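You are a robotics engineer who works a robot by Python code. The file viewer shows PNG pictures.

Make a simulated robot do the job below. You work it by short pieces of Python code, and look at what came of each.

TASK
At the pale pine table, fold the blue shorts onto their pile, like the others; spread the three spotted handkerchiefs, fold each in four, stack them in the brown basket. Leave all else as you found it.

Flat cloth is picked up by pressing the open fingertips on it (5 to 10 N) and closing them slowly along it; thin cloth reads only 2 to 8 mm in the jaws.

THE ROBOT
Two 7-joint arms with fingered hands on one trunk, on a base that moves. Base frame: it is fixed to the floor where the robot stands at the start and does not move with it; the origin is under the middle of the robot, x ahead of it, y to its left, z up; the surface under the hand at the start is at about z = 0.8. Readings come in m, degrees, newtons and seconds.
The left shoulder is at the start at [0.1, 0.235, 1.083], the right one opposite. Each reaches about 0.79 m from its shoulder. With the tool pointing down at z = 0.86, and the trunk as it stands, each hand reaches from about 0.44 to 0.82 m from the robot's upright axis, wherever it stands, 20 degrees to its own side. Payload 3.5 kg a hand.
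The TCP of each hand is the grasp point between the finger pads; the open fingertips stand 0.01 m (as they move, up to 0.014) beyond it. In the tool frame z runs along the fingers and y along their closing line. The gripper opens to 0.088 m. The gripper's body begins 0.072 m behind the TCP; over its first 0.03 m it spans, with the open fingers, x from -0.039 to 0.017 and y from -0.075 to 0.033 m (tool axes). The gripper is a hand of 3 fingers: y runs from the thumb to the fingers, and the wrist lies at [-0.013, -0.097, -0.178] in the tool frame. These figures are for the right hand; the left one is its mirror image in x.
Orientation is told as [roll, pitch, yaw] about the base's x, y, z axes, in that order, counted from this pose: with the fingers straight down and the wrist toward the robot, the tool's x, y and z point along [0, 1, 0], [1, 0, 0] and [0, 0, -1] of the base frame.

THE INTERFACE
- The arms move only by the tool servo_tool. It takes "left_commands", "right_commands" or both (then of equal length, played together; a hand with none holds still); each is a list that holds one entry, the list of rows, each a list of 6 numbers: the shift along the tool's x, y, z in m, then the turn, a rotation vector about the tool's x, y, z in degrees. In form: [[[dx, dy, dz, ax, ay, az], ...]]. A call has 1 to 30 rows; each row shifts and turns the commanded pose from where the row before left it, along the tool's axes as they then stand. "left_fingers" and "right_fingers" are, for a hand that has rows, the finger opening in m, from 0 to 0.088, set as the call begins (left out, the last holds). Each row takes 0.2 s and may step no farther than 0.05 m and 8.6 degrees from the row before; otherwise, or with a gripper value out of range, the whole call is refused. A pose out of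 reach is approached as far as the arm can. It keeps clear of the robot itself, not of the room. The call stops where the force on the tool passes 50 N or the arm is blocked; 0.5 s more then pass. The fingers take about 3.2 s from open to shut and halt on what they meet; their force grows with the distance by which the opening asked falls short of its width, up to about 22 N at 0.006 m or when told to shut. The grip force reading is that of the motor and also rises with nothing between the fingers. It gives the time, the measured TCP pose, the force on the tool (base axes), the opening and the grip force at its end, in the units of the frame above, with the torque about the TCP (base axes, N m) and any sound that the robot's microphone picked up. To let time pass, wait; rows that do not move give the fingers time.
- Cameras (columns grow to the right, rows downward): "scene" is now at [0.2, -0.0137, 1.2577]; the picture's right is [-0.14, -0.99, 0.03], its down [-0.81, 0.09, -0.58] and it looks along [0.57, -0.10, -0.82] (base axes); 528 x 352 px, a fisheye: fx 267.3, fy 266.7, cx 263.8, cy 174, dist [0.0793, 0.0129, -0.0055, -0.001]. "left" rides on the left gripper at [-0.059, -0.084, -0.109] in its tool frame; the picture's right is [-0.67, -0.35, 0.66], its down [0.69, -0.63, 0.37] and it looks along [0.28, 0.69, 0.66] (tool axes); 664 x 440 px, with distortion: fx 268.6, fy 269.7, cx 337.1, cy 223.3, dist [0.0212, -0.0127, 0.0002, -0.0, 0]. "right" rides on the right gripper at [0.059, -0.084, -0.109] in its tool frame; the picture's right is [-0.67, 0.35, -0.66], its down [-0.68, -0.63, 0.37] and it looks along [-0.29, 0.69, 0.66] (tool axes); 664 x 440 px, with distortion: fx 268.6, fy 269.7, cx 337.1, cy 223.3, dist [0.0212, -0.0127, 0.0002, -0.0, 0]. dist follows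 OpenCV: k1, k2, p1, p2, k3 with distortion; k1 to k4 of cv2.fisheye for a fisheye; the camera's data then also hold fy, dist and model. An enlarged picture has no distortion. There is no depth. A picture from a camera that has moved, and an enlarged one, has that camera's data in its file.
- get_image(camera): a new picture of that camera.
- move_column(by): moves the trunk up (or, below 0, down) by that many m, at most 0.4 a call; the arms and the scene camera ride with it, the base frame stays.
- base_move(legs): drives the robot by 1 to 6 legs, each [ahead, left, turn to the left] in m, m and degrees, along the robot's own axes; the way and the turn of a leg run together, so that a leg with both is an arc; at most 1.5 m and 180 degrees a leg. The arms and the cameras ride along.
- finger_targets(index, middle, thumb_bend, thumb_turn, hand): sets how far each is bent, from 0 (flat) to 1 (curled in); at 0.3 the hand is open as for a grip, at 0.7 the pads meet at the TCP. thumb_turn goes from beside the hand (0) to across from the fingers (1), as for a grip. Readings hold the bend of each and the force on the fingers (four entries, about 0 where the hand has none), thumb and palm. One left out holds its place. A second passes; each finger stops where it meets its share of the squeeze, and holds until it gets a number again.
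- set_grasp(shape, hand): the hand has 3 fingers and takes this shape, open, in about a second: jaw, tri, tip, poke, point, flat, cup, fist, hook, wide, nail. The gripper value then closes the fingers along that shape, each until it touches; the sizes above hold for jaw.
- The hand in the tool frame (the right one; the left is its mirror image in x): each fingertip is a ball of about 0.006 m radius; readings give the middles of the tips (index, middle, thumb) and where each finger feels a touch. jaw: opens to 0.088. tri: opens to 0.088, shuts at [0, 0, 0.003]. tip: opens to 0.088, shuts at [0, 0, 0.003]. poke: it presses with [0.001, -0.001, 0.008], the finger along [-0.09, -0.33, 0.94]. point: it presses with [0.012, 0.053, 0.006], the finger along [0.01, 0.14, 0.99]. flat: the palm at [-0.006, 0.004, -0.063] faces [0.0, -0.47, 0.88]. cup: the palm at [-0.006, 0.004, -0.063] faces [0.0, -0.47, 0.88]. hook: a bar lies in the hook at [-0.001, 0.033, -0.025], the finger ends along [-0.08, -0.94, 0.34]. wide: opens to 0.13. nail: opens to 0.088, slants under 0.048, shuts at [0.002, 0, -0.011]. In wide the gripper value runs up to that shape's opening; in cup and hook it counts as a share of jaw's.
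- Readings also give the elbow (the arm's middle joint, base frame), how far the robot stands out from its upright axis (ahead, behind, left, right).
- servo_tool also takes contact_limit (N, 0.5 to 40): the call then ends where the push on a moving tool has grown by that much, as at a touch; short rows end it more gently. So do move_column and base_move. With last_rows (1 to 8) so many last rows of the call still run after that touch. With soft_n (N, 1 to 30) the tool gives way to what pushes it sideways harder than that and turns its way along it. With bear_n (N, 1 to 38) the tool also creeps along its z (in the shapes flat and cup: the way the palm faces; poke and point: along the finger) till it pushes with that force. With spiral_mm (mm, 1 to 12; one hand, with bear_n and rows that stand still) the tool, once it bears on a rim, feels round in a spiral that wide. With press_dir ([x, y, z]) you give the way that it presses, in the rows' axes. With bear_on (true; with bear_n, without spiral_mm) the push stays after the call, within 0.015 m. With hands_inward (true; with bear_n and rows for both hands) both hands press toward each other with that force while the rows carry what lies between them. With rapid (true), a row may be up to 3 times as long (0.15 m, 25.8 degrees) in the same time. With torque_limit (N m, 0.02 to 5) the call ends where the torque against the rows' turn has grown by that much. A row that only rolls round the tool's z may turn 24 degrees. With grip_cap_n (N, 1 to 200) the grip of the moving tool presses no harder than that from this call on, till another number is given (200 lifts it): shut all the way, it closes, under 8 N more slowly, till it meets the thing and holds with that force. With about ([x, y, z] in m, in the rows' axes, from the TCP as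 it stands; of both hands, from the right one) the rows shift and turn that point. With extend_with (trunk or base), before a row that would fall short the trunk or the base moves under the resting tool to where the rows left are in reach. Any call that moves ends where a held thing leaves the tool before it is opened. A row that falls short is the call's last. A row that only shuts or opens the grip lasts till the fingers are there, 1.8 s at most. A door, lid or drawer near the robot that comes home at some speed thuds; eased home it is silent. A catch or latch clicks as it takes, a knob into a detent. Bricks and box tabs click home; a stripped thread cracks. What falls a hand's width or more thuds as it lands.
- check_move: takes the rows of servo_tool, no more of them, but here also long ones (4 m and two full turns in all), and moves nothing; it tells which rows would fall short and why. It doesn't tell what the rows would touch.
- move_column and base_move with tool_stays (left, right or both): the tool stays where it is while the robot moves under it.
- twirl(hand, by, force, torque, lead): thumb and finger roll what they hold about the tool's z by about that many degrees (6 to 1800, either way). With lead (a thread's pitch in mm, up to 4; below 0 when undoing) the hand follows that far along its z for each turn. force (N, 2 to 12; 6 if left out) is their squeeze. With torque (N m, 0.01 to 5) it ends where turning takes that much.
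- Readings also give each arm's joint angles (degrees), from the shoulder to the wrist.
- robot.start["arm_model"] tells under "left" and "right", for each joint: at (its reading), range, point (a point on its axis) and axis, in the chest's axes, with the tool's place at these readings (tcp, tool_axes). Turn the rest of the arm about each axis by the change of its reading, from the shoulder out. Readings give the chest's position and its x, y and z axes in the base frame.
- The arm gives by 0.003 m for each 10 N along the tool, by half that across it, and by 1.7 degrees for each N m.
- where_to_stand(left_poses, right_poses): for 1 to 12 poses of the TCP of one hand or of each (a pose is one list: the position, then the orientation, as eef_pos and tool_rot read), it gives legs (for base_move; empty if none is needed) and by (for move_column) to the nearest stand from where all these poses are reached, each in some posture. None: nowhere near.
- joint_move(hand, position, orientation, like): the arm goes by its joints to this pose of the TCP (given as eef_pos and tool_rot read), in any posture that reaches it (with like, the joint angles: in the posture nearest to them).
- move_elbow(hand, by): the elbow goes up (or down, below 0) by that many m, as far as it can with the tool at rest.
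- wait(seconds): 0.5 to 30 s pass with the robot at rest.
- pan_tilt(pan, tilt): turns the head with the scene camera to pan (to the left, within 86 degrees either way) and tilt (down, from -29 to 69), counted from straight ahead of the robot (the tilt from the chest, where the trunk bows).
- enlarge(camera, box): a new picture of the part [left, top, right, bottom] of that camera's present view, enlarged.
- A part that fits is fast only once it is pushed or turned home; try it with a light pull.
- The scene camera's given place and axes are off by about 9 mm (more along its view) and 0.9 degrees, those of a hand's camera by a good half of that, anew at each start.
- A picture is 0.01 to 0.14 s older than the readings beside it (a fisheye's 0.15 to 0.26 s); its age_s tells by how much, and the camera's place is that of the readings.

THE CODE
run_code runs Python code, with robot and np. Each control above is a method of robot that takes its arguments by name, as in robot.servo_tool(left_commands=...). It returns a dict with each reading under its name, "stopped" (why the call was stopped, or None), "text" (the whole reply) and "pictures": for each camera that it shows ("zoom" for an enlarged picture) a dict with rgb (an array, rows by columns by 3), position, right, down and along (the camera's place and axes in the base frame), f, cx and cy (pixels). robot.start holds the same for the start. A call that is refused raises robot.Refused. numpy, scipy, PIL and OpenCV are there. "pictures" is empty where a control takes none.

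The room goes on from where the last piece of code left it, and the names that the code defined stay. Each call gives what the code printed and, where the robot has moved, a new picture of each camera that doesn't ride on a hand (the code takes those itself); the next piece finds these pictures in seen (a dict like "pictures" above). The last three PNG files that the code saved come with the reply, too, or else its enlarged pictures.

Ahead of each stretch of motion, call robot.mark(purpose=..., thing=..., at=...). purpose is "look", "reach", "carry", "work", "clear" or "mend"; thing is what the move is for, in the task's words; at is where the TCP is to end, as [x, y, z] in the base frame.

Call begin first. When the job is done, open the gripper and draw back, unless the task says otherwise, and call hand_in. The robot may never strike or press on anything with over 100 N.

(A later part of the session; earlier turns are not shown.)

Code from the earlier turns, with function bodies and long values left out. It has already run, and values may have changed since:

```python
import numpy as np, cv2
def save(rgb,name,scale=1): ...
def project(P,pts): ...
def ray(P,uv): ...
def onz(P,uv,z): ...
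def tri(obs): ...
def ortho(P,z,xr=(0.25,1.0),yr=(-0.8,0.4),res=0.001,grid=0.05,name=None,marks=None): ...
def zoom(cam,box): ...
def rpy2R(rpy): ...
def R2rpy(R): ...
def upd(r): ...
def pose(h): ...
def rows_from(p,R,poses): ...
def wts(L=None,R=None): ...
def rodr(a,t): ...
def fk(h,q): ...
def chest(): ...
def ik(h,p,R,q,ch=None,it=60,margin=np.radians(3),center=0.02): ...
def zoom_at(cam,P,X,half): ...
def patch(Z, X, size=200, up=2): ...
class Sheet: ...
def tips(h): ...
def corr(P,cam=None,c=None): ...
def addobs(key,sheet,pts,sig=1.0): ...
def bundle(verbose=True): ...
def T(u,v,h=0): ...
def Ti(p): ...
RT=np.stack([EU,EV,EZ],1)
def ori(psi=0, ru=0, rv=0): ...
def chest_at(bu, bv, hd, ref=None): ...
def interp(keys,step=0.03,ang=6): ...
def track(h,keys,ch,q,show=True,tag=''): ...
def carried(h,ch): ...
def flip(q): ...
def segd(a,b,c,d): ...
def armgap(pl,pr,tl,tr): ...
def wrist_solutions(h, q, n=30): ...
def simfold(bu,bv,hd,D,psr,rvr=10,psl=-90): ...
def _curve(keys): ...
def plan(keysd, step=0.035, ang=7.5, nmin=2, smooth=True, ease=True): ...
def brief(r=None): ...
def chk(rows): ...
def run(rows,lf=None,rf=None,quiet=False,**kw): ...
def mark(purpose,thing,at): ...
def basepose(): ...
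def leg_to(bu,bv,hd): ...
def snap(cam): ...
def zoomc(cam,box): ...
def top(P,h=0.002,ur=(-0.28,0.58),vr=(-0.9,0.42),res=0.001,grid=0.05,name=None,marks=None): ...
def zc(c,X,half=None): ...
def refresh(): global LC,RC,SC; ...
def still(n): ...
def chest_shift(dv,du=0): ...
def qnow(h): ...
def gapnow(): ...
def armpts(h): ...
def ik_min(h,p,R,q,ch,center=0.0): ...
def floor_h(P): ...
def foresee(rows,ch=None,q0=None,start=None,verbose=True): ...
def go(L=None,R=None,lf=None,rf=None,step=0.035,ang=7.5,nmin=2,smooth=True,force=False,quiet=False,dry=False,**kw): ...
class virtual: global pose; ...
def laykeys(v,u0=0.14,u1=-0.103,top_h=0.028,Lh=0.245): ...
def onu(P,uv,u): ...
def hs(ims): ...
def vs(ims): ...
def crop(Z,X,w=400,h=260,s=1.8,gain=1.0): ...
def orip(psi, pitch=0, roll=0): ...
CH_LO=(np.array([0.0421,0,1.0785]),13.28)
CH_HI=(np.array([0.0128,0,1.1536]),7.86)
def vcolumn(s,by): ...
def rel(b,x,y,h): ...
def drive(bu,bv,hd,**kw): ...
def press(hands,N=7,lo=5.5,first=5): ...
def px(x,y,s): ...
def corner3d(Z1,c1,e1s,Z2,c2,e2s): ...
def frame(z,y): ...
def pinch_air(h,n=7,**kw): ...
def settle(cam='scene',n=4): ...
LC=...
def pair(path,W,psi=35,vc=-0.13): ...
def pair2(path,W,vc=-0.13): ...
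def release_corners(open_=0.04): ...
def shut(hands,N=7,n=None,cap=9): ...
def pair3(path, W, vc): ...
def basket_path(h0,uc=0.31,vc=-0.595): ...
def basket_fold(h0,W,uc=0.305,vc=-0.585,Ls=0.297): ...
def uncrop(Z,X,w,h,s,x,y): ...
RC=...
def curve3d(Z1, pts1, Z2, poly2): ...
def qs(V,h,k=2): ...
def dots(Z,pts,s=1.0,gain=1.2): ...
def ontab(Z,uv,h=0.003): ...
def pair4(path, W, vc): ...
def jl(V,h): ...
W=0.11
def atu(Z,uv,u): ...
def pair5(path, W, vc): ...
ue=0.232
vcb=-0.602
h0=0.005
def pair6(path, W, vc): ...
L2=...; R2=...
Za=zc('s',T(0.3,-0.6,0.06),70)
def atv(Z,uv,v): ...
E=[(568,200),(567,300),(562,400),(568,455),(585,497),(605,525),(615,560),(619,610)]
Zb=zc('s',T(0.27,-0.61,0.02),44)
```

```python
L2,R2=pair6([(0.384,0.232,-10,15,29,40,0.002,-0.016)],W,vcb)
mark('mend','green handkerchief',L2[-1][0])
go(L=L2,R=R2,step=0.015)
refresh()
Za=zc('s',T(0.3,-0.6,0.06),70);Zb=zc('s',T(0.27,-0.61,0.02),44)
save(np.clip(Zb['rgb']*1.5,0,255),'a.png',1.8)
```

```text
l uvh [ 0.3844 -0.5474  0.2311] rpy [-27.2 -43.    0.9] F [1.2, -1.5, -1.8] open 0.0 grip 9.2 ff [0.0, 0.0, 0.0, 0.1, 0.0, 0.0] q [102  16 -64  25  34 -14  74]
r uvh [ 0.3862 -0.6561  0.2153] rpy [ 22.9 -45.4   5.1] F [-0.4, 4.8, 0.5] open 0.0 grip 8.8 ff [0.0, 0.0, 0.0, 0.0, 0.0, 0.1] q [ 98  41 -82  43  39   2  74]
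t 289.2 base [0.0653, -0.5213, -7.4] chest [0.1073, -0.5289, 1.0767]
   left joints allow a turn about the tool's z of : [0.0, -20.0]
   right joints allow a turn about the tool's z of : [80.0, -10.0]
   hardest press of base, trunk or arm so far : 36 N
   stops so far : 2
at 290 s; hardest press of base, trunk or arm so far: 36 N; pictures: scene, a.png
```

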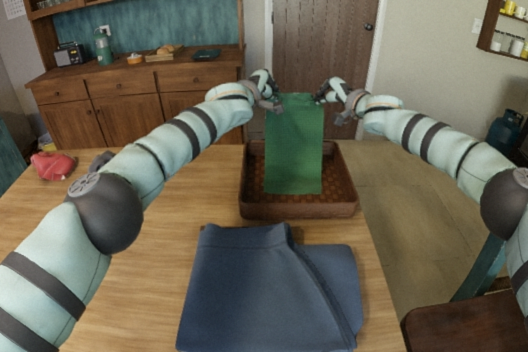

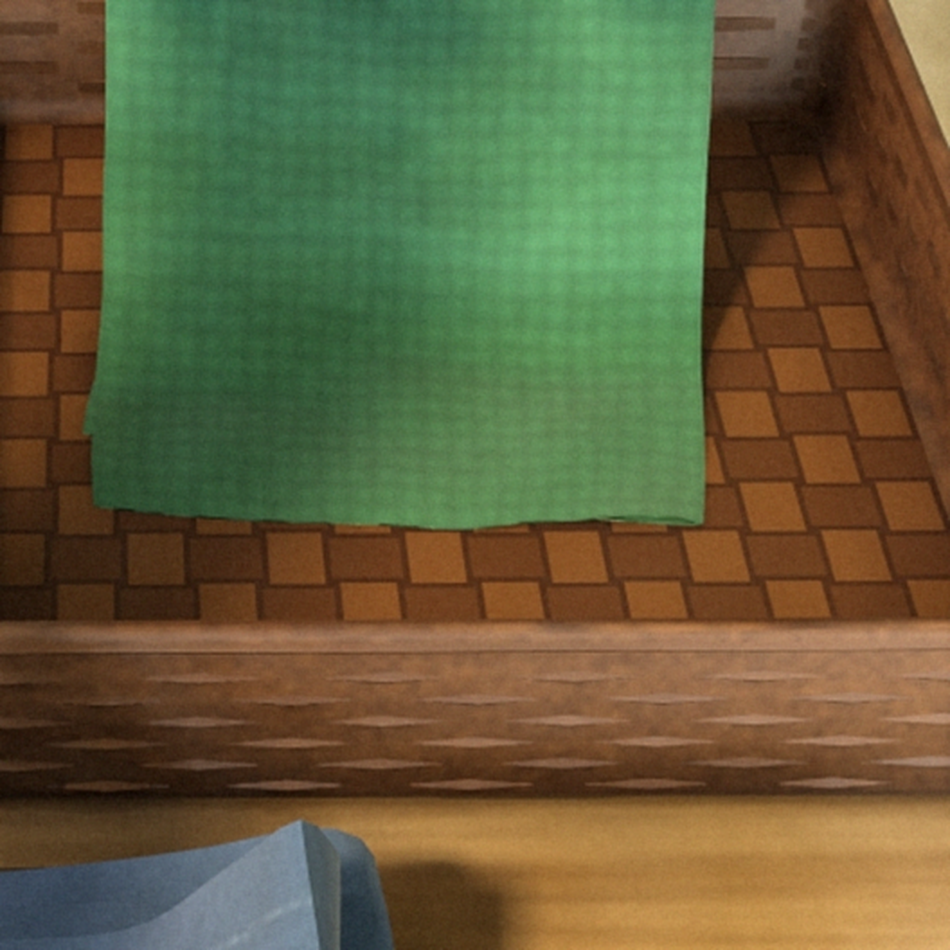

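```python
print([np.round(ontab(Zb,px(x,y,1.8),0.01),3).tolist() for x,y in [(95,505),(85,432),(440,527),(703,523)]])
Zc=zc('s',T(0.29,-0.54,0.01),20);Zd=zc('s',T(0.28,-0.65,0.01),20)
save(np.clip(hs([Zc['rgb'],Zd['rgb']])*1.7,0,255),'a.png',1.4);save(np.clip(hs([LC['rgb'],RC['rgb']])*1.2,0,255),'b.png',1.15)
```

```text
[[0.268, -0.519, 0.01], [0.295, -0.517, 0.01], [0.26, -0.603, 0.01], [0.261, -0.667, 0.01]]
at 290 s; hardest press of base, trunk or arm so far: 36 N; pictures: a.png, b.png
```

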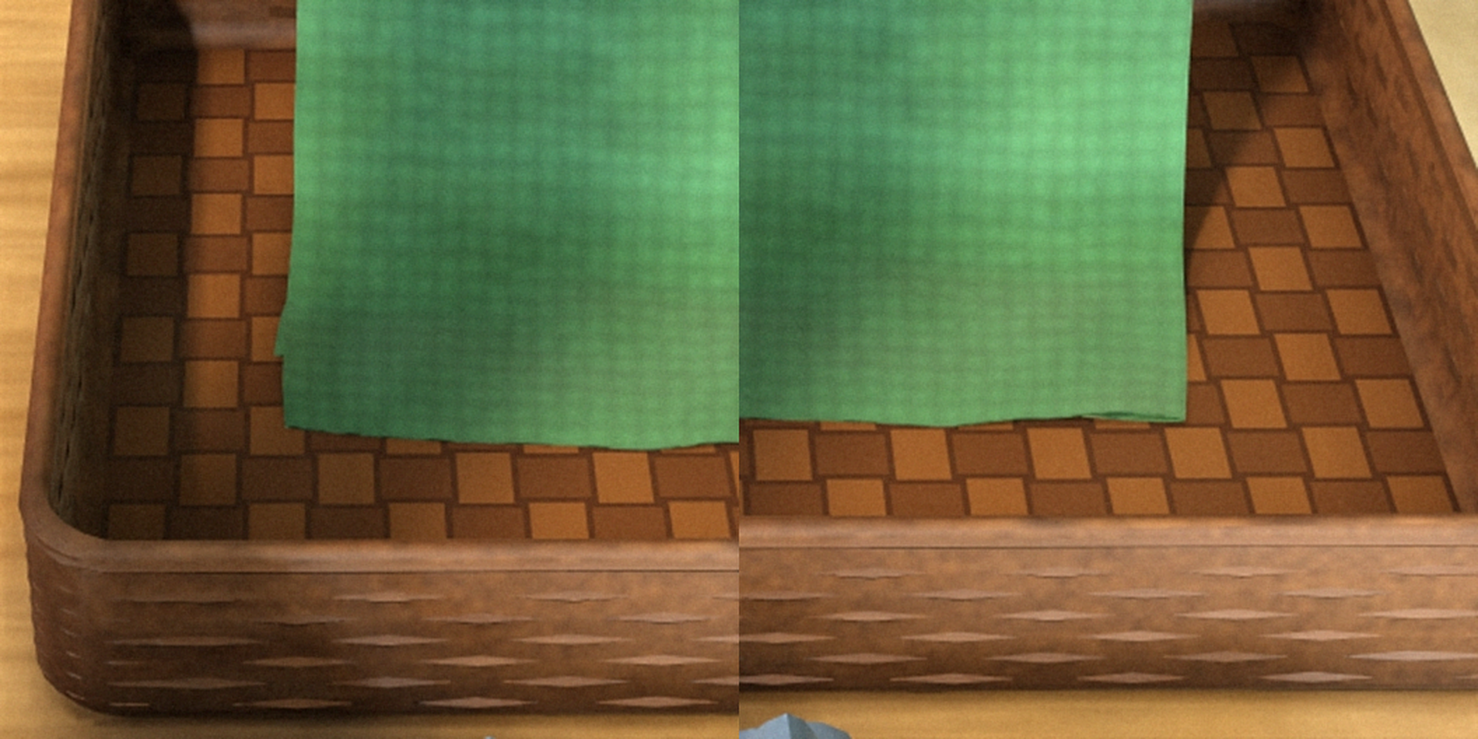

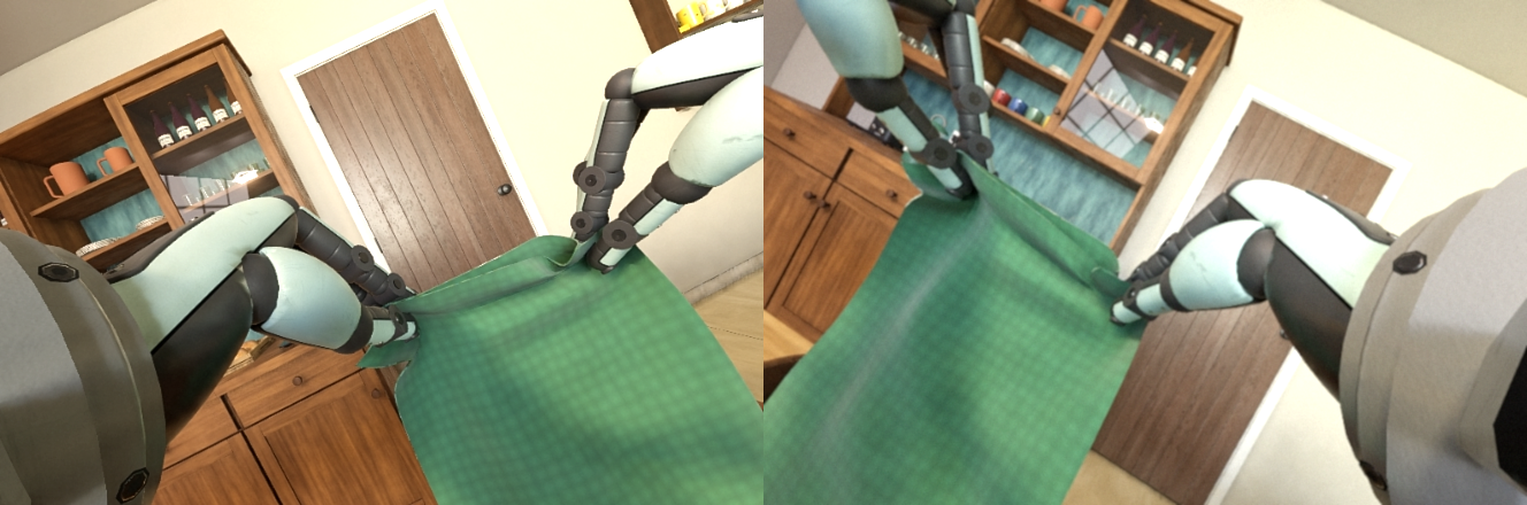

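```python
L2,R2=pair6([(0.36,0.315,-8,15,30,36,0.003,-0.016),(0.30,0.332,-6,15,31,32,0.004,-0.016),(0.215,0.322,-5,15,32,28,0.006,-0.016)],W,vcb)
mark('mend','green handkerchief',L2[-1][0])
go(L=L2,R=R2,step=0.022)
refresh()
Za=zc('s',T(0.22,-0.6,0.13),80)
save(np.clip(Za['rgb']*1.3,0,255),'a.png',1.8)
```

```text
l uvh [ 0.2115 -0.5465  0.3211] rpy [-32.5 -29.5   4. ] F [4.2, -4.1, -0.3] open 0.0 grip 8.7 ff [0.1, 0.0, 0.0, 0.0, 0.0, 0.0] q [105  46 -64  92  56 -65 110]
r uvh [ 0.2194 -0.6562  0.3069] rpy [ 27.2 -34.3   6.2] F [2.2, 5.5, 2.6] open 0.0 grip 8.5 ff [0.1, 0.0, 0.0, 0.0, 0.0, 0.1] q [ 125   72 -106   98   44  -17  106]
t 293.1 base [0.0653, -0.5213, -7.4] chest [0.106, -0.5285, 1.0777]
   left joints allow a turn about the tool's z of : [40.0, -70.0]
   right joints allow a turn about the tool's z of : [120.0, -110.0]
   hardest press of base, trunk or arm so far : 36 N
   stops so far : 2
at 294 s; hardest press of base, trunk or arm so far: 36 N; pictures: scene, a.png
```

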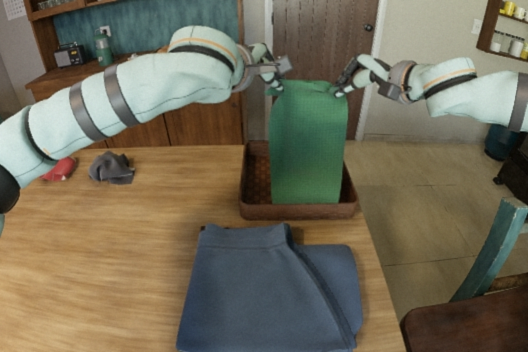

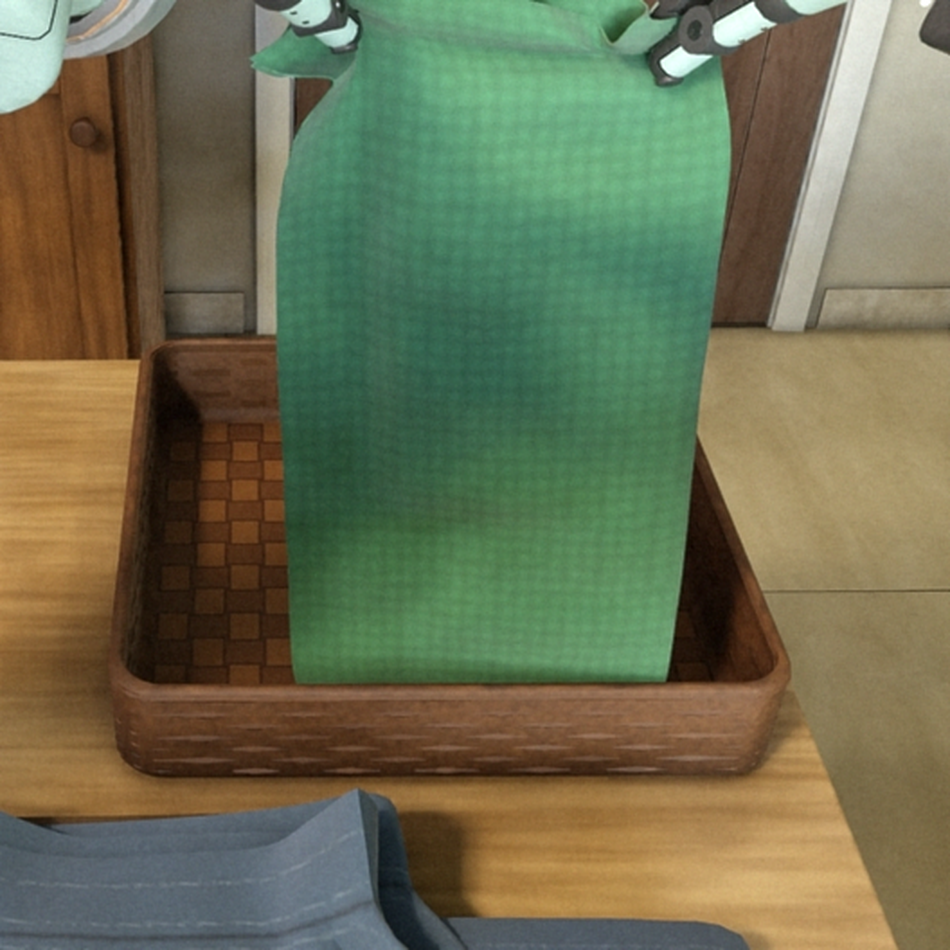

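```python
vcb=-0.598
L2,R2=pair6([(0.228,0.304,-5,15,32,28,0.006,-0.017),(0.275,0.290,-6,15,31,31,0.005,-0.017),(0.318,0.266,-8,15,30,35,0.004,-0.017),(0.364,0.231,-10,15,29,39,0.002,-0.017),(0.381,0.205,-10,15,29,40,0.002,-0.017)],W,vcb)
mark('work','green handkerchief',T(0.255,vcb+W/2,0.027))
go(L=L2,R=R2,step=0.014)
refresh()
Zb=zc('s',T(0.27,-0.61,0.02),44)
save(np.clip(Zb['rgb']*1.5,0,255),'a.png',1.8)
```

```text
l uvh [ 0.3842 -0.5441  0.2053] rpy [-27.2 -42.9   0.8] F [-0.2, -2.1, 0.3] open 0.0 grip 8.5 ff [0.0, 0.0, 0.0, 0.1, 0.0, 0.1] q [100  15 -69  24  23 -11  86]
r uvh [ 0.3842 -0.6531  0.1872] rpy [ 22.1 -44.7   6.2] F [-0.5, 4.2, 2.9] open 0.0 grip 9.1 ff [0.1, 0.1, 0.0, 0.0, 0.0, 0.1] q [ 94  39 -77  41  16   3  91]
t 298.5 base [0.0653, -0.5213, -7.4] chest [0.1069, -0.5285, 1.0776]
   left joints allow a turn about the tool's z of : [10.0, -30.0]
   right joints allow a turn about the tool's z of : [80.0, -10.0]
   hardest press of base, trunk or arm so far : 36 N
   stops so far : 2
at 299 s; hardest press of base, trunk or arm so far: 36 N; pictures: scene, a.png
```

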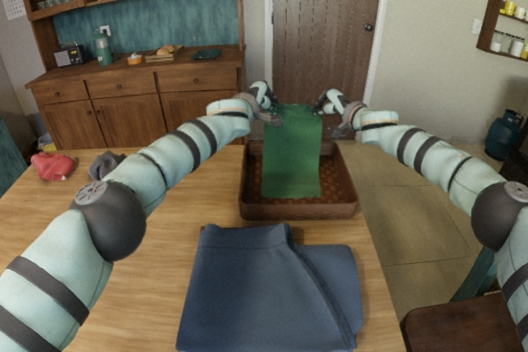

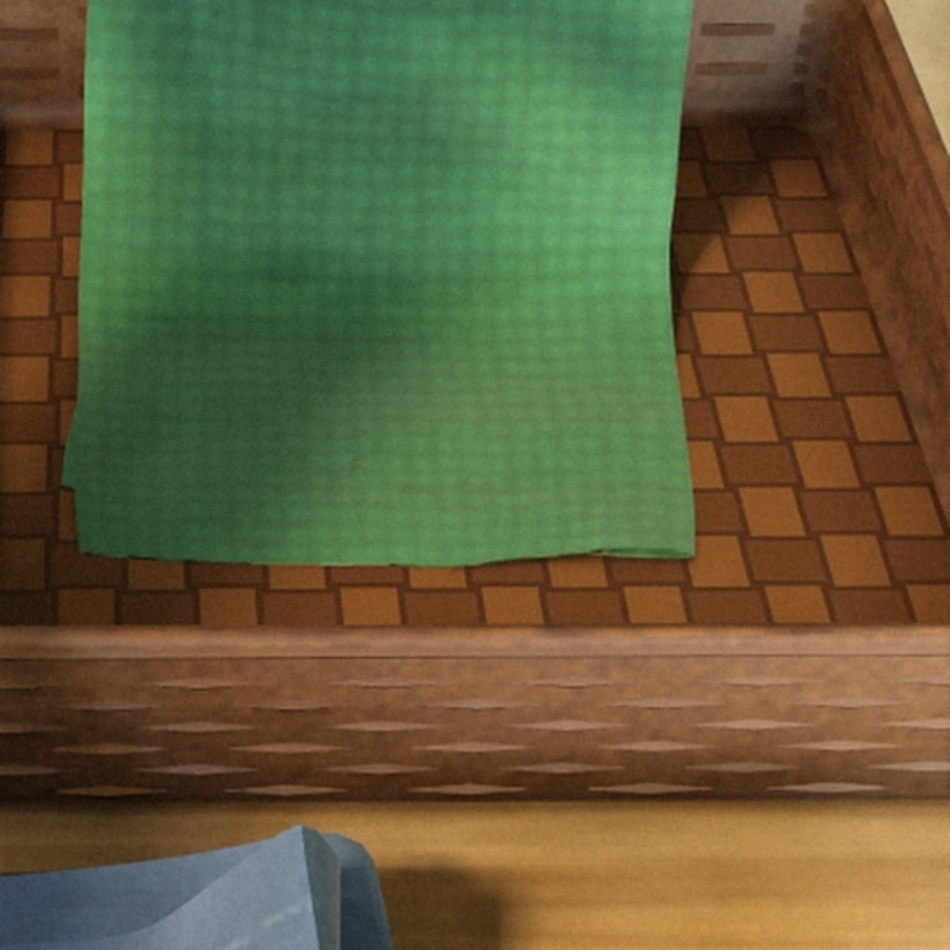

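```python
print([np.round(ontab(Zb,px(x,y,1.8),0.01),3).tolist() for x,y in [(80,550),(63,485),(400,566),(694,556)]])
vcb=-0.595
L3,R3=pair6([(0.382,0.168,-10,15,29,39,0.002,-0.017),(0.36,0.135,-10,16,28,34,0.005,-0.016),(0.32,0.104,-11,17,26,25,0.009,-0.012),(0.288,0.068,-12,18,24,16,0.012,-0.006),(0.274,0.045,-12,18,23,12,0.013,-0.002)],W,vcb)
go(L=L3,R=R3,step=0.016)
refresh()
Zb=zc('s',T(0.29,-0.6,0.03),50)
save(np.clip(Zb['rgb']*1.5,0,255),'a.png',1.6)
Zl=zc('l',T(0.28,-0.56,0.02),150);Zr=zc('r',T(0.28,-0.63,0.02),150)
save(np.clip(hs([Zl['rgb'],Zr['rgb']])*1.3,0,255),'b.png',1.15)
```

```text
[[0.254, -0.516, 0.01], [0.277, -0.511, 0.01], [0.248, -0.593, 0.01], [0.251, -0.664, 0.01]]
l uvh [ 0.272  -0.5397  0.0446] rpy [-20.4 -16.1  -8.9] F [2.3, -4.0, 1.0] open 0.0 grip 8.2 ff [0.0, 0.1, 0.1, 0.0, 0.1, 0.0] q [ 93  30 -84  60  57 -32  82]
r uvh [ 0.2864 -0.6493  0.0423] rpy [ 19.  -18.4  14.6] F [0.5, 6.6, 2.0] open 0.0 grip 8.9 ff [0.1, 0.0, 0.1, 0.0, 0.1, 0.0] q [ 104   44 -117   62   30    5  106]
t 302.6 base [0.0653, -0.5213, -7.4] chest [0.1065, -0.5284, 1.0779]
   left joints allow a turn about the tool's z of : [10.0, -70.0]
   right joints allow a turn about the tool's z of : [30.0, -40.0]
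   hardest press of base, trunk or arm so far : 36 N
   stops so far : 2
at 303 s; hardest press of base, trunk or arm so far: 36 N; pictures: scene, a.png, b.png
```

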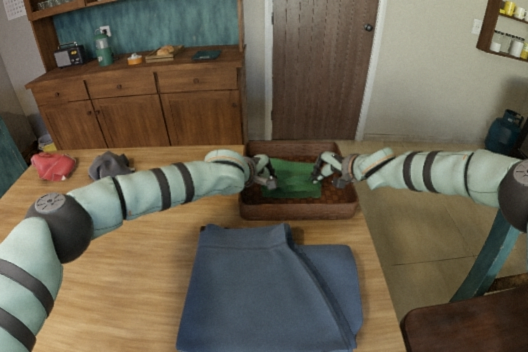

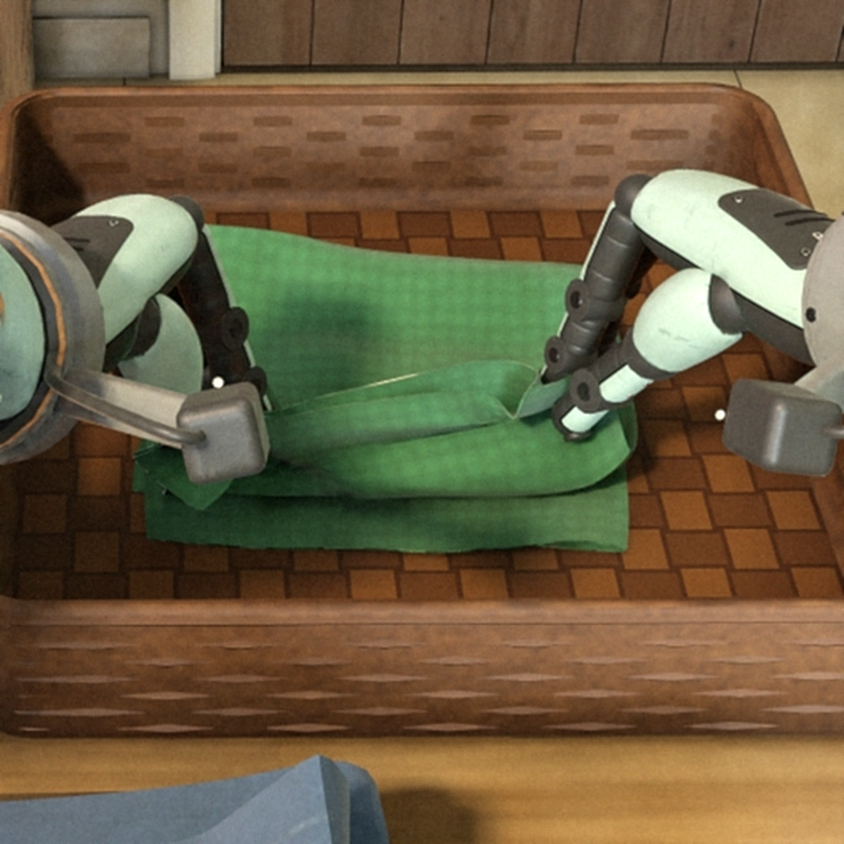

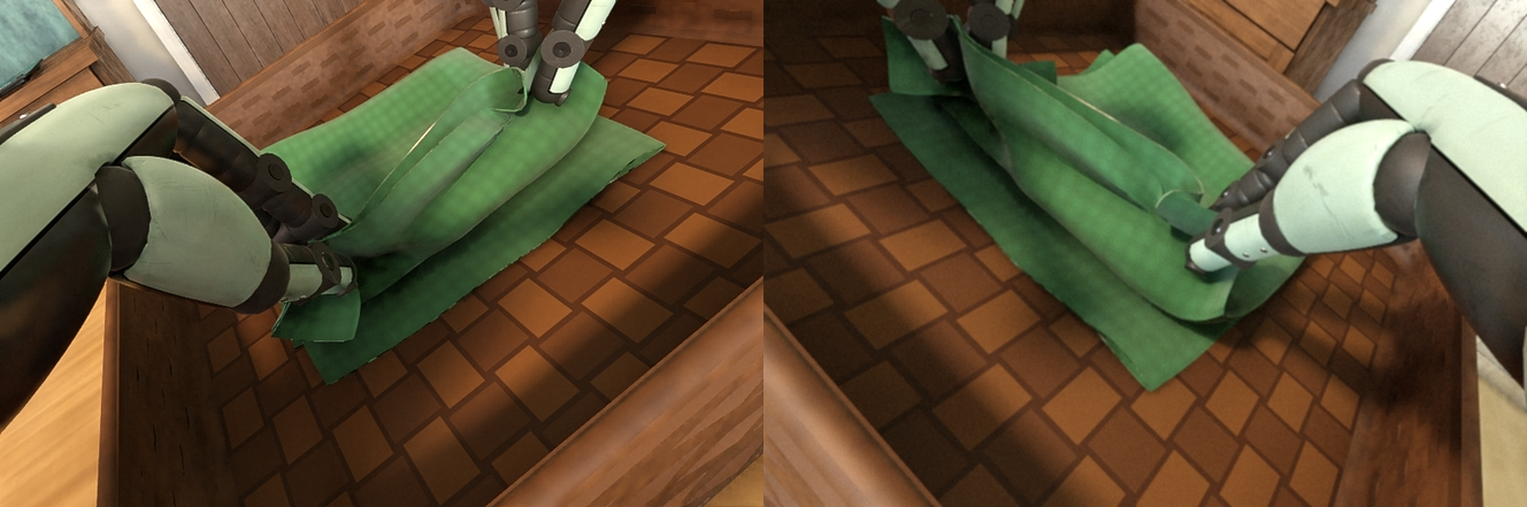

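```python
for h in(0.015,0.025,0.035): print(h,[np.round(ontab(Zb,px(x,y,1.6),h)[:2],3).tolist() for x,y in [(215,226),(320,240),(430,257),(580,265)]])
s=1.15
ER=[(580,265),(625,330),(636,420),(636,445),(600,480),(540,495),(400,497),(260,497)]
X,res=tri([(Zb,px(582,265,1.6)),(Zl,px(462,48,s))]);print('far right',Ti(X),res)
X,res=tri([(Zb,px(212,226,1.6)),(Zr,px(1138-664*s,44,s))]);print('far left',Ti(X),res)
X,res=tri([(Zb,px(627,551,1.6)),(Zl,px(665,147,s)),(Zr,px(1148-664*s,391,s))]);print('near right',Ti(X),res)
X,res=tri([(Zb,px(146,538,1.6)),(Zl,px(329,383,s)),(Zr,px(869-664*s,96,s))]);print('near left',Ti(X),res)
X,res=tri([(Zb,px(637,432,1.6)),(Zl,px(606,83,s)),(Zr,px(1226-664*s,318,s))]);print('bulge right',Ti(X),res)
Zl2=zc('l',T(0.27,-0.515,0.015),50);Zr2=zc('r',T(0.35,-0.54,0.02),70)
save(np.clip(hs([Zl2['rgb'],Zr2['rgb']])*1.6,0,255),'b.png',1.15)
```

```text
0.015 [[0.415, -0.54], [0.406, -0.578], [0.395, -0.617], [0.39, -0.67]]
0.025 [[0.401, -0.54], [0.392, -0.577], [0.381, -0.615], [0.376, -0.667]]
0.035 [[0.387, -0.539], [0.378, -0.576], [0.368, -0.613], [0.363, -0.664]]
far right [ 0.3581 -0.6651  0.0342] [array([2.5, 6.2]), array([-5.2, -2.9])]
far left [ 0.3732 -0.5375  0.043 ] [array([-0.9,  2.6]), array([ 2.1, -1.2])]
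near right [ 0.2487 -0.6627  0.0102] [array([-1.8, -0.6]), array([ 0. , -0.9]), array([0.2, 2.8])]
near left [ 0.2578 -0.5162  0.0084] [array([ 2. , -0.9]), array([-3.1,  1.1]), array([-1.3,  1.8])]
bulge right [ 0.2733 -0.6669  0.0314] [array([-2.5,  8.5]), array([-2.6, -5.3]), array([ 4.5, -2.6])]
at 303 s; hardest press of base, trunk or arm so far: 36 N; pictures: b.png
```

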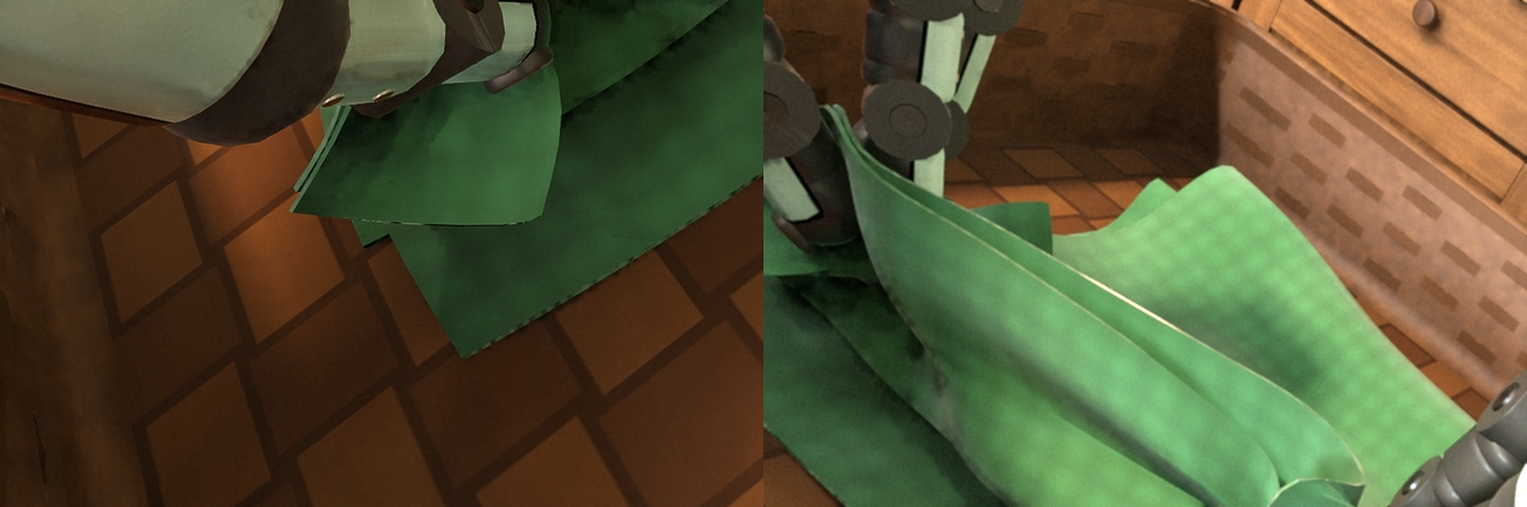

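```python
for uo,rvo in[(0.39,45),(0.40,48),(0.41,50)]:
    V=virtual()
    Lo,Ro=pair6([(0.30,0.10,-12,17,25,22,0.009,-0.01),(0.35,0.158,-12,17,27,36,0.004,-0.016),(uo-0.004,0.155,-14,17,27,rvo-2,0.002,-0.017),(uo,0.118,-14,17,26,rvo,0.004,-0.015)],W,vcb)
    print(uo,V.go(L=Lo,R=Ro),jl(V,'left'),jl(V,'right'))
    go(L=Lo,R=Ro,dry=True)
```

```text
foresee {'left': {'arm': 0.086, 'cam': 0.064, 'err': np.float64(0.016), 'q': [90, 0, 20, 11, -48, 7, 49], 'elb': [-0.07, -0.37, 0.22]}, 'right': {'arm': 0.067, 'cam': 0.046, 'err': np.float64(0.004), 'q': [86, 19, -47, 11, 0, 21, 61], 'elb': [-0.07, -0.75, 0.21]}} gap 0.059
0.39 False {'len': 141, 'mx': 51, 'j4': 10, 'j6': (-30, 7), 'err': 0.016} {'len': 86, 'mx': 16, 'j4': 11, 'j6': (-4, 21), 'err': 0.004}
foresee {'left': {'arm': 0.086, 'cam': 0.064, 'err': np.float64(0.016), 'q': [90, 0, 20, 11, -48, 7, 49], 'elb': [-0.07, -0.37, 0.22]}, 'right': {'arm': 0.067, 'cam': 0.046, 'err': np.float64(0.004), 'q': [86, 19, -47, 11, 0, 21, 61], 'elb': [-0.07, -0.75, 0.21]}} gap 0.059
10 rows: left hand would fall short: row 8, 9 (row 8: the arm is stretched; short by 0.009 m and 2.0 degrees; the last pose is in reach with the trunk moved by -0.1 m; with extend_with the robot looks for a place from which the rows are in reach)
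right hand would fall short: row 9 (row 9: the arm is stretched; short by 0.006 m and 0.0 degrees; the last pose is in reach with the trunk moved by -0.1 m; with extend_with the robot looks for a place from which the rows are in reach)
foresee {'left': {'arm': 0.087, 'cam': 0.057, 'err': np.float64(0.03), 'q': [93, -2, 63, 7, -79, 14, 34], 'elb': [-0.07, -0.36, 0.23]}, 'right': {'arm': 0.061, 'cam': 0.039, 'err': np.float64(0.013), 'q': [84, 20, -44, 14, 8, 20, 50], 'elb': [-0.07, -0.75, 0.2]}} gap 0.056
0.4 False {'len': 180, 'mx': 51, 'j4': 6, 'j6': (-30, 14), 'err': 0.03} {'len': 95, 'mx': 20, 'j4': 14, 'j6': (-4, 20), 'err': 0.013}
foresee {'left': {'arm': 0.087, 'cam': 0.057, 'err': np.float64(0.03), 'q': [93, -2, 63, 7, -79, 14, 34], 'elb': [-0.07, -0.36, 0.23]}, 'right': {'arm': 0.061, 'cam': 0.039, 'err': np.float64(0.013), 'q': [84, 20, -44, 14, 8, 20, 50], 'elb': [-0.07, -0.75, 0.2]}} gap 0.056
10 rows: left hand would fall short: row 7, 8, 9 (row 7: the arm is stretched; short by 0.007 m and 1.0 degrees; the last pose is in reach with the trunk moved by -0.1 m; with extend_with the robot looks for a place from which the rows are in reach)
right hand would fall short: row 8, 9 (row 8: the arm is stretched; short by 0.006 m and 1.0 degrees; the last pose is in reach with the trunk moved by -0.1 m; with extend_with the robot looks for a place from which the rows are in reach)
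foresee {'left': {'arm': 0.077, 'cam': 0.052, 'err': np.float64(0.036), 'q': [91, -6, 72, 16, -102, 16, 46], 'elb': [-0.08, -0.38, 0.21]}, 'right': {'arm': 0.06, 'cam': 0.034, 'err': np.float64(0.025), 'q': [83, 24, -57, 22, 41, 18, 29], 'elb': [-0.07, -0.77, 0.2]}} gap 0.054
0.41 False {'len': 202, 'mx': 66, 'j4': 6, 'j6': (-30, 16), 'err': 0.036} {'len': 135, 'mx': 35, 'j4': 11, 'j6': (-4, 20), 'err': 0.025}
foresee {'left': {'arm': 0.077, 'cam': 0.052, 'err': np.float64(0.036), 'q': [91, -6, 72, 16, -102, 16, 46], 'elb': [-0.08, -0.38, 0.21]}, 'right': {'arm': 0.06, 'cam': 0.034, 'err': np.float64(0.025), 'q': [83, 24, -57, 22, 41, 18, 29], 'elb': [-0.07, -0.77, 0.2]}} gap 0.054
10 rows: left hand would fall short: row 7, 8, 10 (row 7: the arm is stretched; short by 0.016 m and 3.0 degrees; the last pose is in reach with the trunk moved by -0.15 m; with extend_with the robot looks for a place from which the rows are in reach)
right hand would fall short: row 8, 9 (row 8: the arm is stretched; short by 0.016 m and 4.0 degrees; the last pose is in reach with the trunk moved by -0.1 m; with extend_with the robot looks for a place from which the rows are in reach)
at 303 s; hardest press of base, trunk or arm so far: 36 N; pictures: scene
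```

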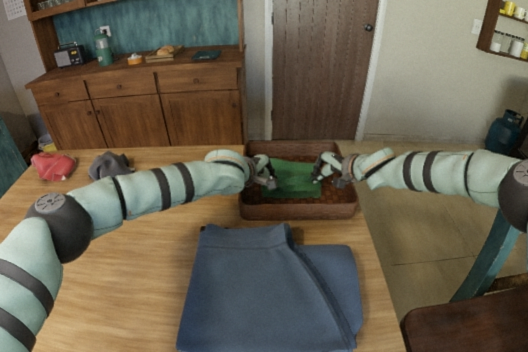

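```python
print(CH_LO,CH_HI,chest()[0])
for col,uo,ho,rvo in[(0,0.377,0.13,42),(0,0.37,0.115,42),(-0.05,0.39,0.125,38),(-0.05,0.40,0.125,38),(-0.08,0.40,0.125,36)]:
    V=virtual()
    if col: V.column(col)
    Lo,Ro=pair6([(0.30,0.10,-12,17,25,22,0.009,-0.01),(0.35,0.16,-12,17,26,34,0.004,-0.016),(uo,0.158,-16,17,24,rvo-2,0.002,-0.017),(uo,ho,-16,17,23,rvo,0.004,-0.015)],W,vcb)
    print(col,uo,V.go(L=Lo,R=Ro),jl(V,'left'),jl(V,'right'))
```

```text
(array([0.0421, 0.    , 1.0785]), 13.28) (array([0.0128, 0.    , 1.1536]), 7.86) [ 0.1065 -0.5284  1.0779]
foresee {'left': {'arm': 0.107, 'cam': 0.074, 'err': np.float64(0.002), 'q': [92, 5, -27, 12, -29, 0, 79], 'elb': [-0.07, -0.37, 0.23]}, 'right': {'arm': 0.092, 'cam': 0.065, 'err': np.float64(0.0), 'q': [82, 30, -56, 35, 1, 4, 77], 'elb': [-0.07, -0.8, 0.2]}} gap 0.058
0 0.377 True {'len': 93, 'mx': 23, 'j4': 12, 'j6': (-30, 0), 'err': 0.002} {'len': 59, 'mx': 10, 'j4': 34, 'j6': (-3, 4), 'err': 0.0}
foresee {'left': {'arm': 0.092, 'cam': 0.067, 'err': np.float64(0.0), 'q': [88, 8, -38, 20, -33, -5, 94], 'elb': [-0.07, -0.35, 0.21]}, 'right': {'arm': 0.077, 'cam': 0.051, 'err': np.float64(0.0), 'q': [79, 30, -52, 38, -3, 2, 77], 'elb': [-0.08, -0.81, 0.19]}} gap 0.058
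0 0.37 False {'len': 90, 'mx': 17, 'j4': 20, 'j6': (-30, -4), 'err': 0.0} {'len': 64, 'mx': 9, 'j4': 37, 'j6': (-3, 5), 'err': 0.0}
foresee {'left': {'arm': 0.059, 'cam': 0.025, 'err': np.float64(0.0), 'q': [102, 19, -75, 31, 25, -14, 82], 'elb': [-0.04, -0.32, 0.21]}, 'right': {'arm': 0.052, 'cam': 0.017, 'err': np.float64(0.0), 'q': [96, 41, -80, 45, 11, -2, 94], 'elb': [-0.05, -0.83, 0.21]}} gap 0.061
-0.05 0.39 False {'len': 62, 'mx': 15, 'j4': 31, 'j6': (-39, -13), 'err': 0.0} {'len': 51, 'mx': 11, 'j4': 45, 'j6': (-8, 0), 'err': 0.0}
foresee {'left': {'arm': 0.058, 'cam': 0.024, 'err': np.float64(0.001), 'q': [107, 11, -100, 14, 79, -2, 48], 'elb': [-0.05, -0.36, 0.21]}, 'right': {'arm': 0.051, 'cam': 0.016, 'err': np.float64(0.0), 'q': [98, 37, -83, 38, 14, 3, 92], 'elb': [-0.04, -0.81, 0.21]}} gap 0.061
-0.05 0.4 False {'len': 74, 'mx': 27, 'j4': 13, 'j6': (-39, -1), 'err': 0.001} {'len': 58, 'mx': 15, 'j4': 37, 'j6': (-8, 3), 'err': 0.0}
foresee {'left': {'arm': 0.029, 'cam': -0.006, 'err': np.float64(0.0), 'q': [109, 22, -82, 33, 46, -16, 72], 'elb': [-0.02, -0.32, 0.21]}, 'right': {'arm': 0.022, 'cam': -0.013, 'err': np.float64(0.0), 'q': [107, 44, -95, 47, 21, 0, 98], 'elb': [-0.03, -0.83, 0.22]}} gap 0.063
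-0.08 0.4 False {'len': 71, 'mx': 20, 'j4': 32, 'j6': (-43, -15), 'err': 0.0} {'len': 58, 'mx': 14, 'j4': 46, 'j6': (-10, 2), 'err': 0.0}
at 303 s; hardest press of base, trunk or arm so far: 36 N; pictures: none, as the robot has not moved
```

```python
Lo,Ro=pair6([(0.295,0.10,-12,17,25,22,0.009,-0.01),(0.345,0.165,-13,17,26,34,0.004,-0.016),(0.377,0.165,-16,17,24,39,0.004,-0.017),(0.374,0.13,-16,17,23,40,0.008,-0.015)],W,vcb)
mark('mend','green handkerchief',Lo[-1][0])
go(L=Lo,R=Ro,step=0.018)
refresh()
Zb=zc('s',T(0.33,-0.6,0.04),50)
save(np.clip(Zb['rgb']*1.5,0,255),'a.png',1.6)
save(np.clip(hs([LC['rgb'],RC['rgb']])*1.3,0,255),'b.png',1.15)
```

```text
l uvh [ 0.3753 -0.5403  0.13  ] rpy [-14.4 -44.6 -10.1] F [0.4, -4.0, 1.2] open 0.0 grip 8.7 ff [0.0, 0.0, 0.0, 0.0, 0.1, 0.0] q [ 91  11 -52  23  -2  -8  82]
r uvh [ 0.384  -0.6495  0.1155] rpy [ 13.  -44.8  11.8] F [-1.0, 6.2, 3.3] open 0.0 grip 8.7 ff [0.1, 0.0, 0.0, 0.0, 0.1, 0.0] q [ 85  32 -64  35   6   3  80]
t 306.4 base [0.0653, -0.5213, -7.4] chest [0.1067, -0.5282, 1.0779]
   left joints allow a turn about the tool's z of : [0.0, -30.0]
   right joints allow a turn about the tool's z of : [70.0, -10.0]
   hardest press of base, trunk or arm so far : 36 N
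   stops so far : 2
at 306 s; hardest press of base, trunk or arm so far: 36 N; pictures: scene, a.png, b.png
```

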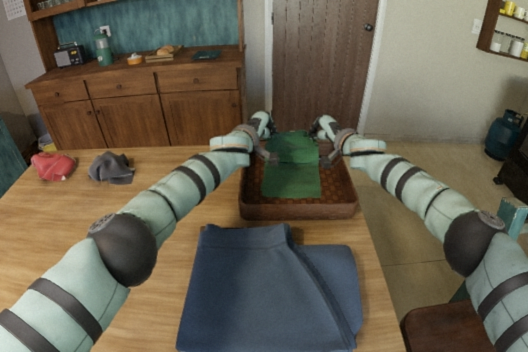

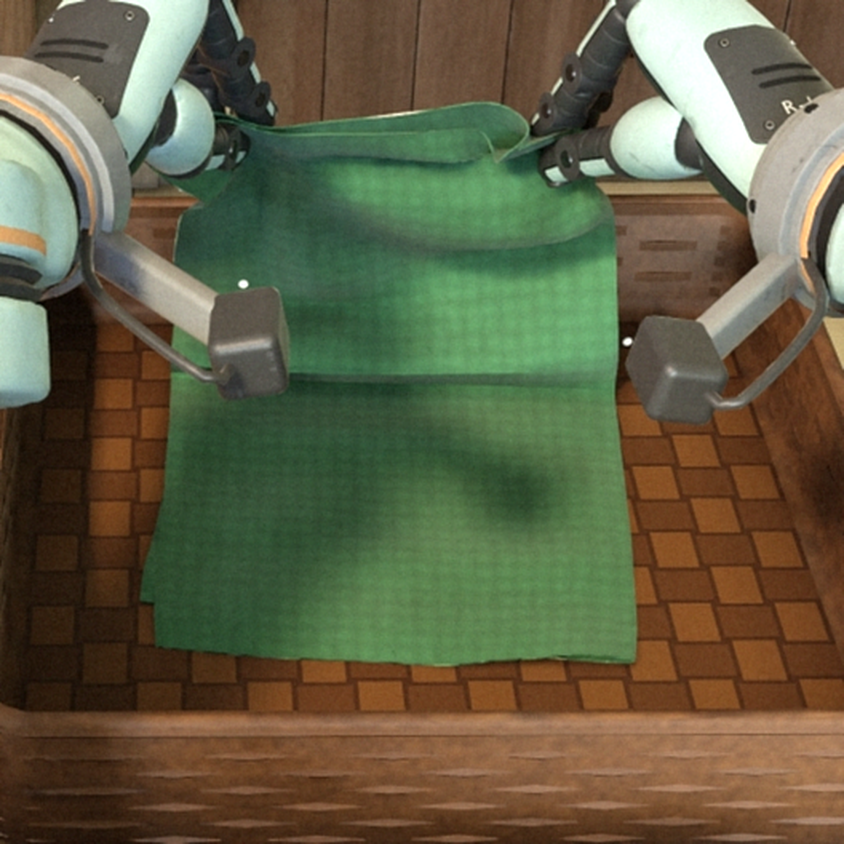

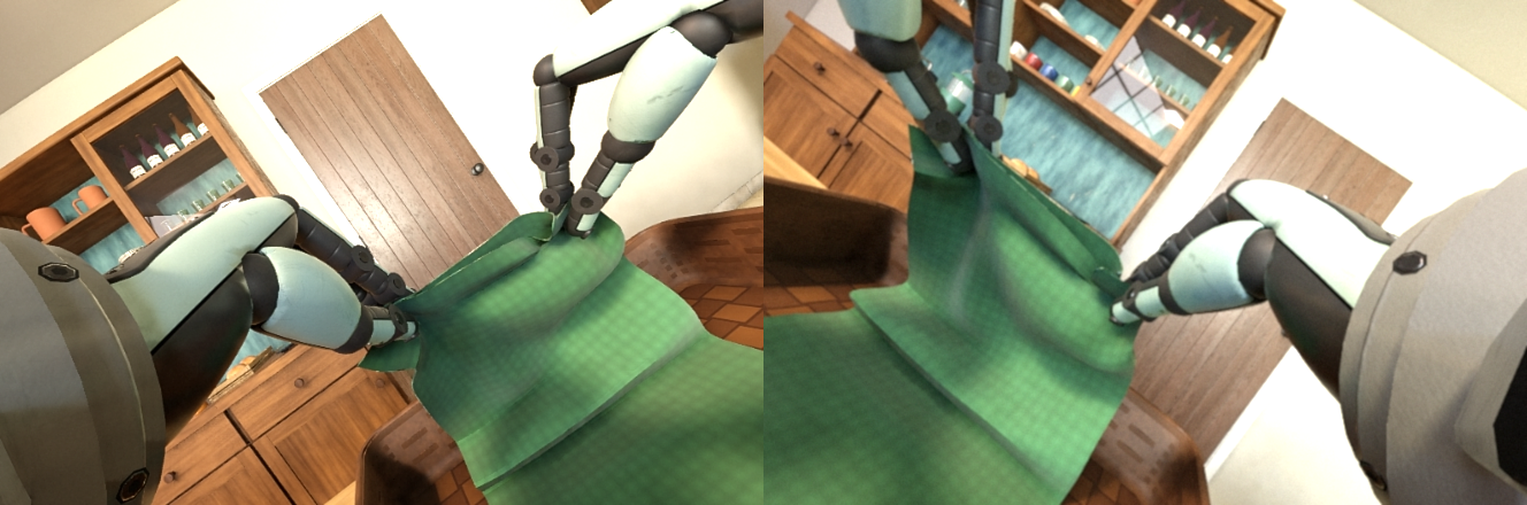

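```python
s=1.15
A1,res=tri([(Zb,px(175,374,1.6)),(RC,px(853-664*s,293,s))]);print(Ti(A1),res)
A2,res=tri([(Zb,px(615,385,1.6)),(LC,px(705,335,s))]);print(Ti(A2),res)
Zl=zc('l',A2,60);Zr=zc('r',A1,60);Zl2=zc('l',A1,60);Zr2=zc('r',A2,60)
save(np.clip(vs([hs([Zl['rgb'],Zr['rgb']]),hs([Zl2['rgb'],Zr2['rgb']])])*1.5,0,255),'b.png',1.1)
```

```text
[ 0.388  -0.5221  0.0227] [array([ 0.1, -6. ]), array([-6. ,  3.8])]
[ 0.3886 -0.6794  0.0122] [array([ 0.1, -0.5]), array([0.4, 0.4])]
at 306 s; hardest press of base, trunk or arm so far: 36 N; pictures: b.png
```

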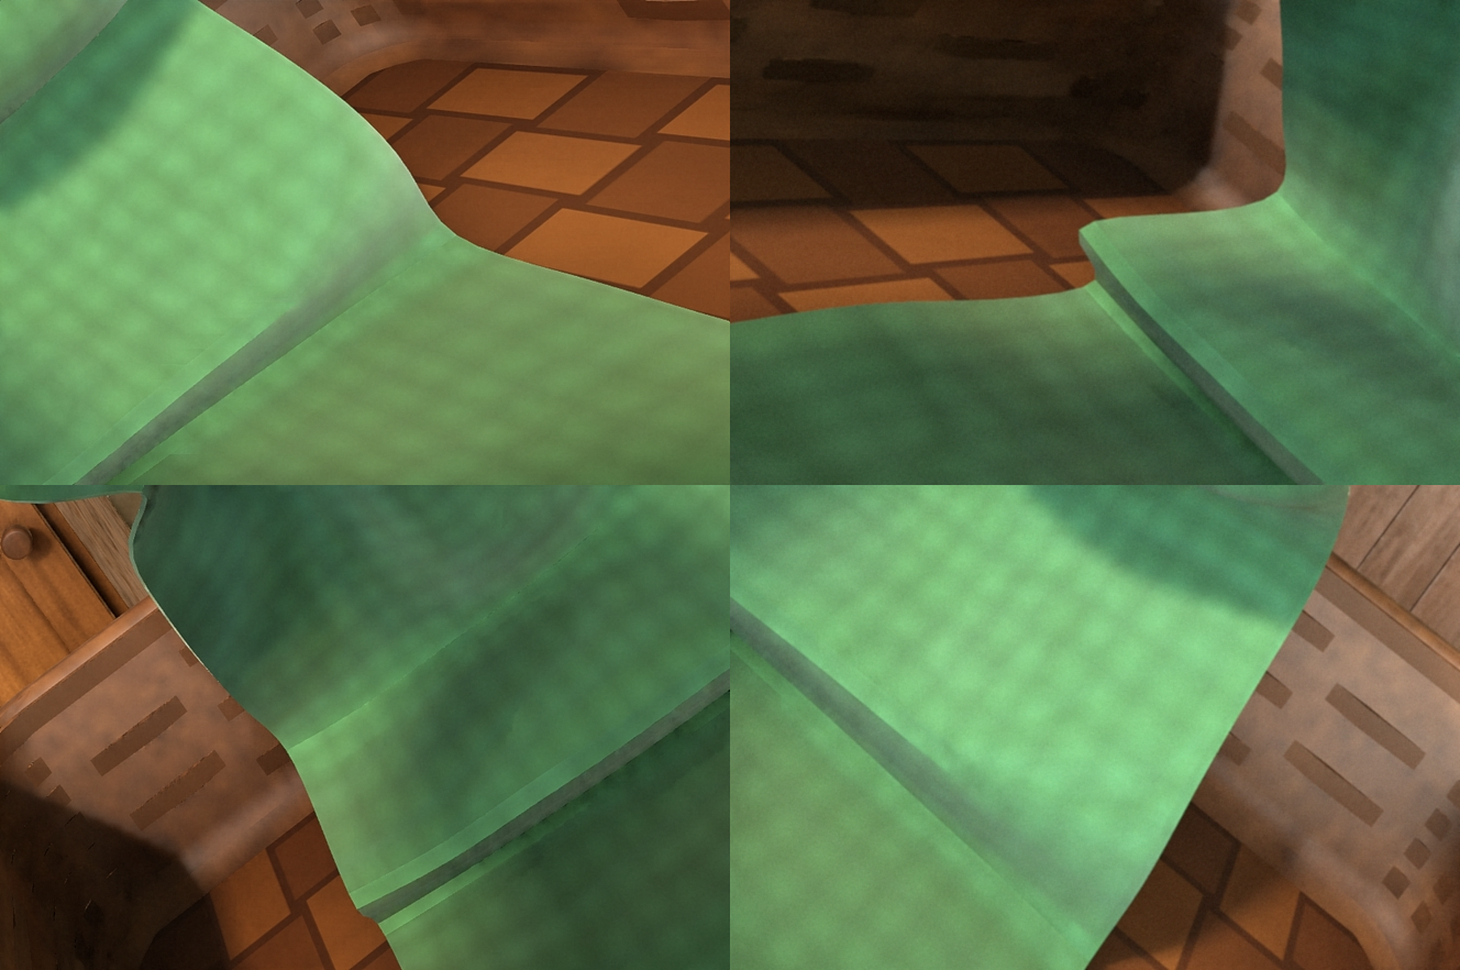

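```python
L3,R3=pair6([(0.34,0.128,-14,17,24,34,0.009,-0.014),(0.30,0.104,-13,18,24,26,0.01,-0.011),(0.273,0.068,-12,18,24,19,0.011,-0.006),(0.264,0.043,-12,18,23,16,0.011,-0.002)],W,vcb)
mark('work','green handkerchief',L3[-1][0])
go(L=L3,R=R3,step=0.016)
refresh()
Zb=zc('s',T(0.29,-0.6,0.03),50)
save(np.clip(Zb['rgb']*1.5,0,255),'a.png',1.6)
Zl=zc('l',T(0.28,-0.56,0.02),150);Zr=zc('r',T(0.28,-0.63,0.02),150)
save(np.clip(hs([Zl['rgb'],Zr['rgb']])*1.3,0,255),'b.png',1.15)
```

```text
l uvh [ 0.2621 -0.539   0.0437] rpy [-20.  -20.   -8.6] F [0.0, -4.3, 1.6] open 0.0 grip 8.8 ff [0.0, 0.0, 0.1, 0.0, 0.1, 0.0] q [ 85  31 -72  67  44 -38  85]
r uvh [ 0.2731 -0.6504  0.041 ] rpy [ 17.9 -21.7  14.3] F [0.9, 7.6, 3.6] open 0.0 grip 8.7 ff [0.1, 0.0, 0.0, 0.0, 0.0, 0.0] q [  97   50 -104   70   26   -5  103]
t 309.4 base [0.0653, -0.5213, -7.4] chest [0.1065, -0.5284, 1.0777]
   left joints allow a turn about the tool's z of : [20.0, -80.0]
   right joints allow a turn about the tool's z of : [110.0, -50.0]
   hardest press of base, trunk or arm so far : 36 N
   stops so far : 2
at 309 s; hardest press of base, trunk or arm so far: 36 N; pictures: scene, a.png, b.png
```

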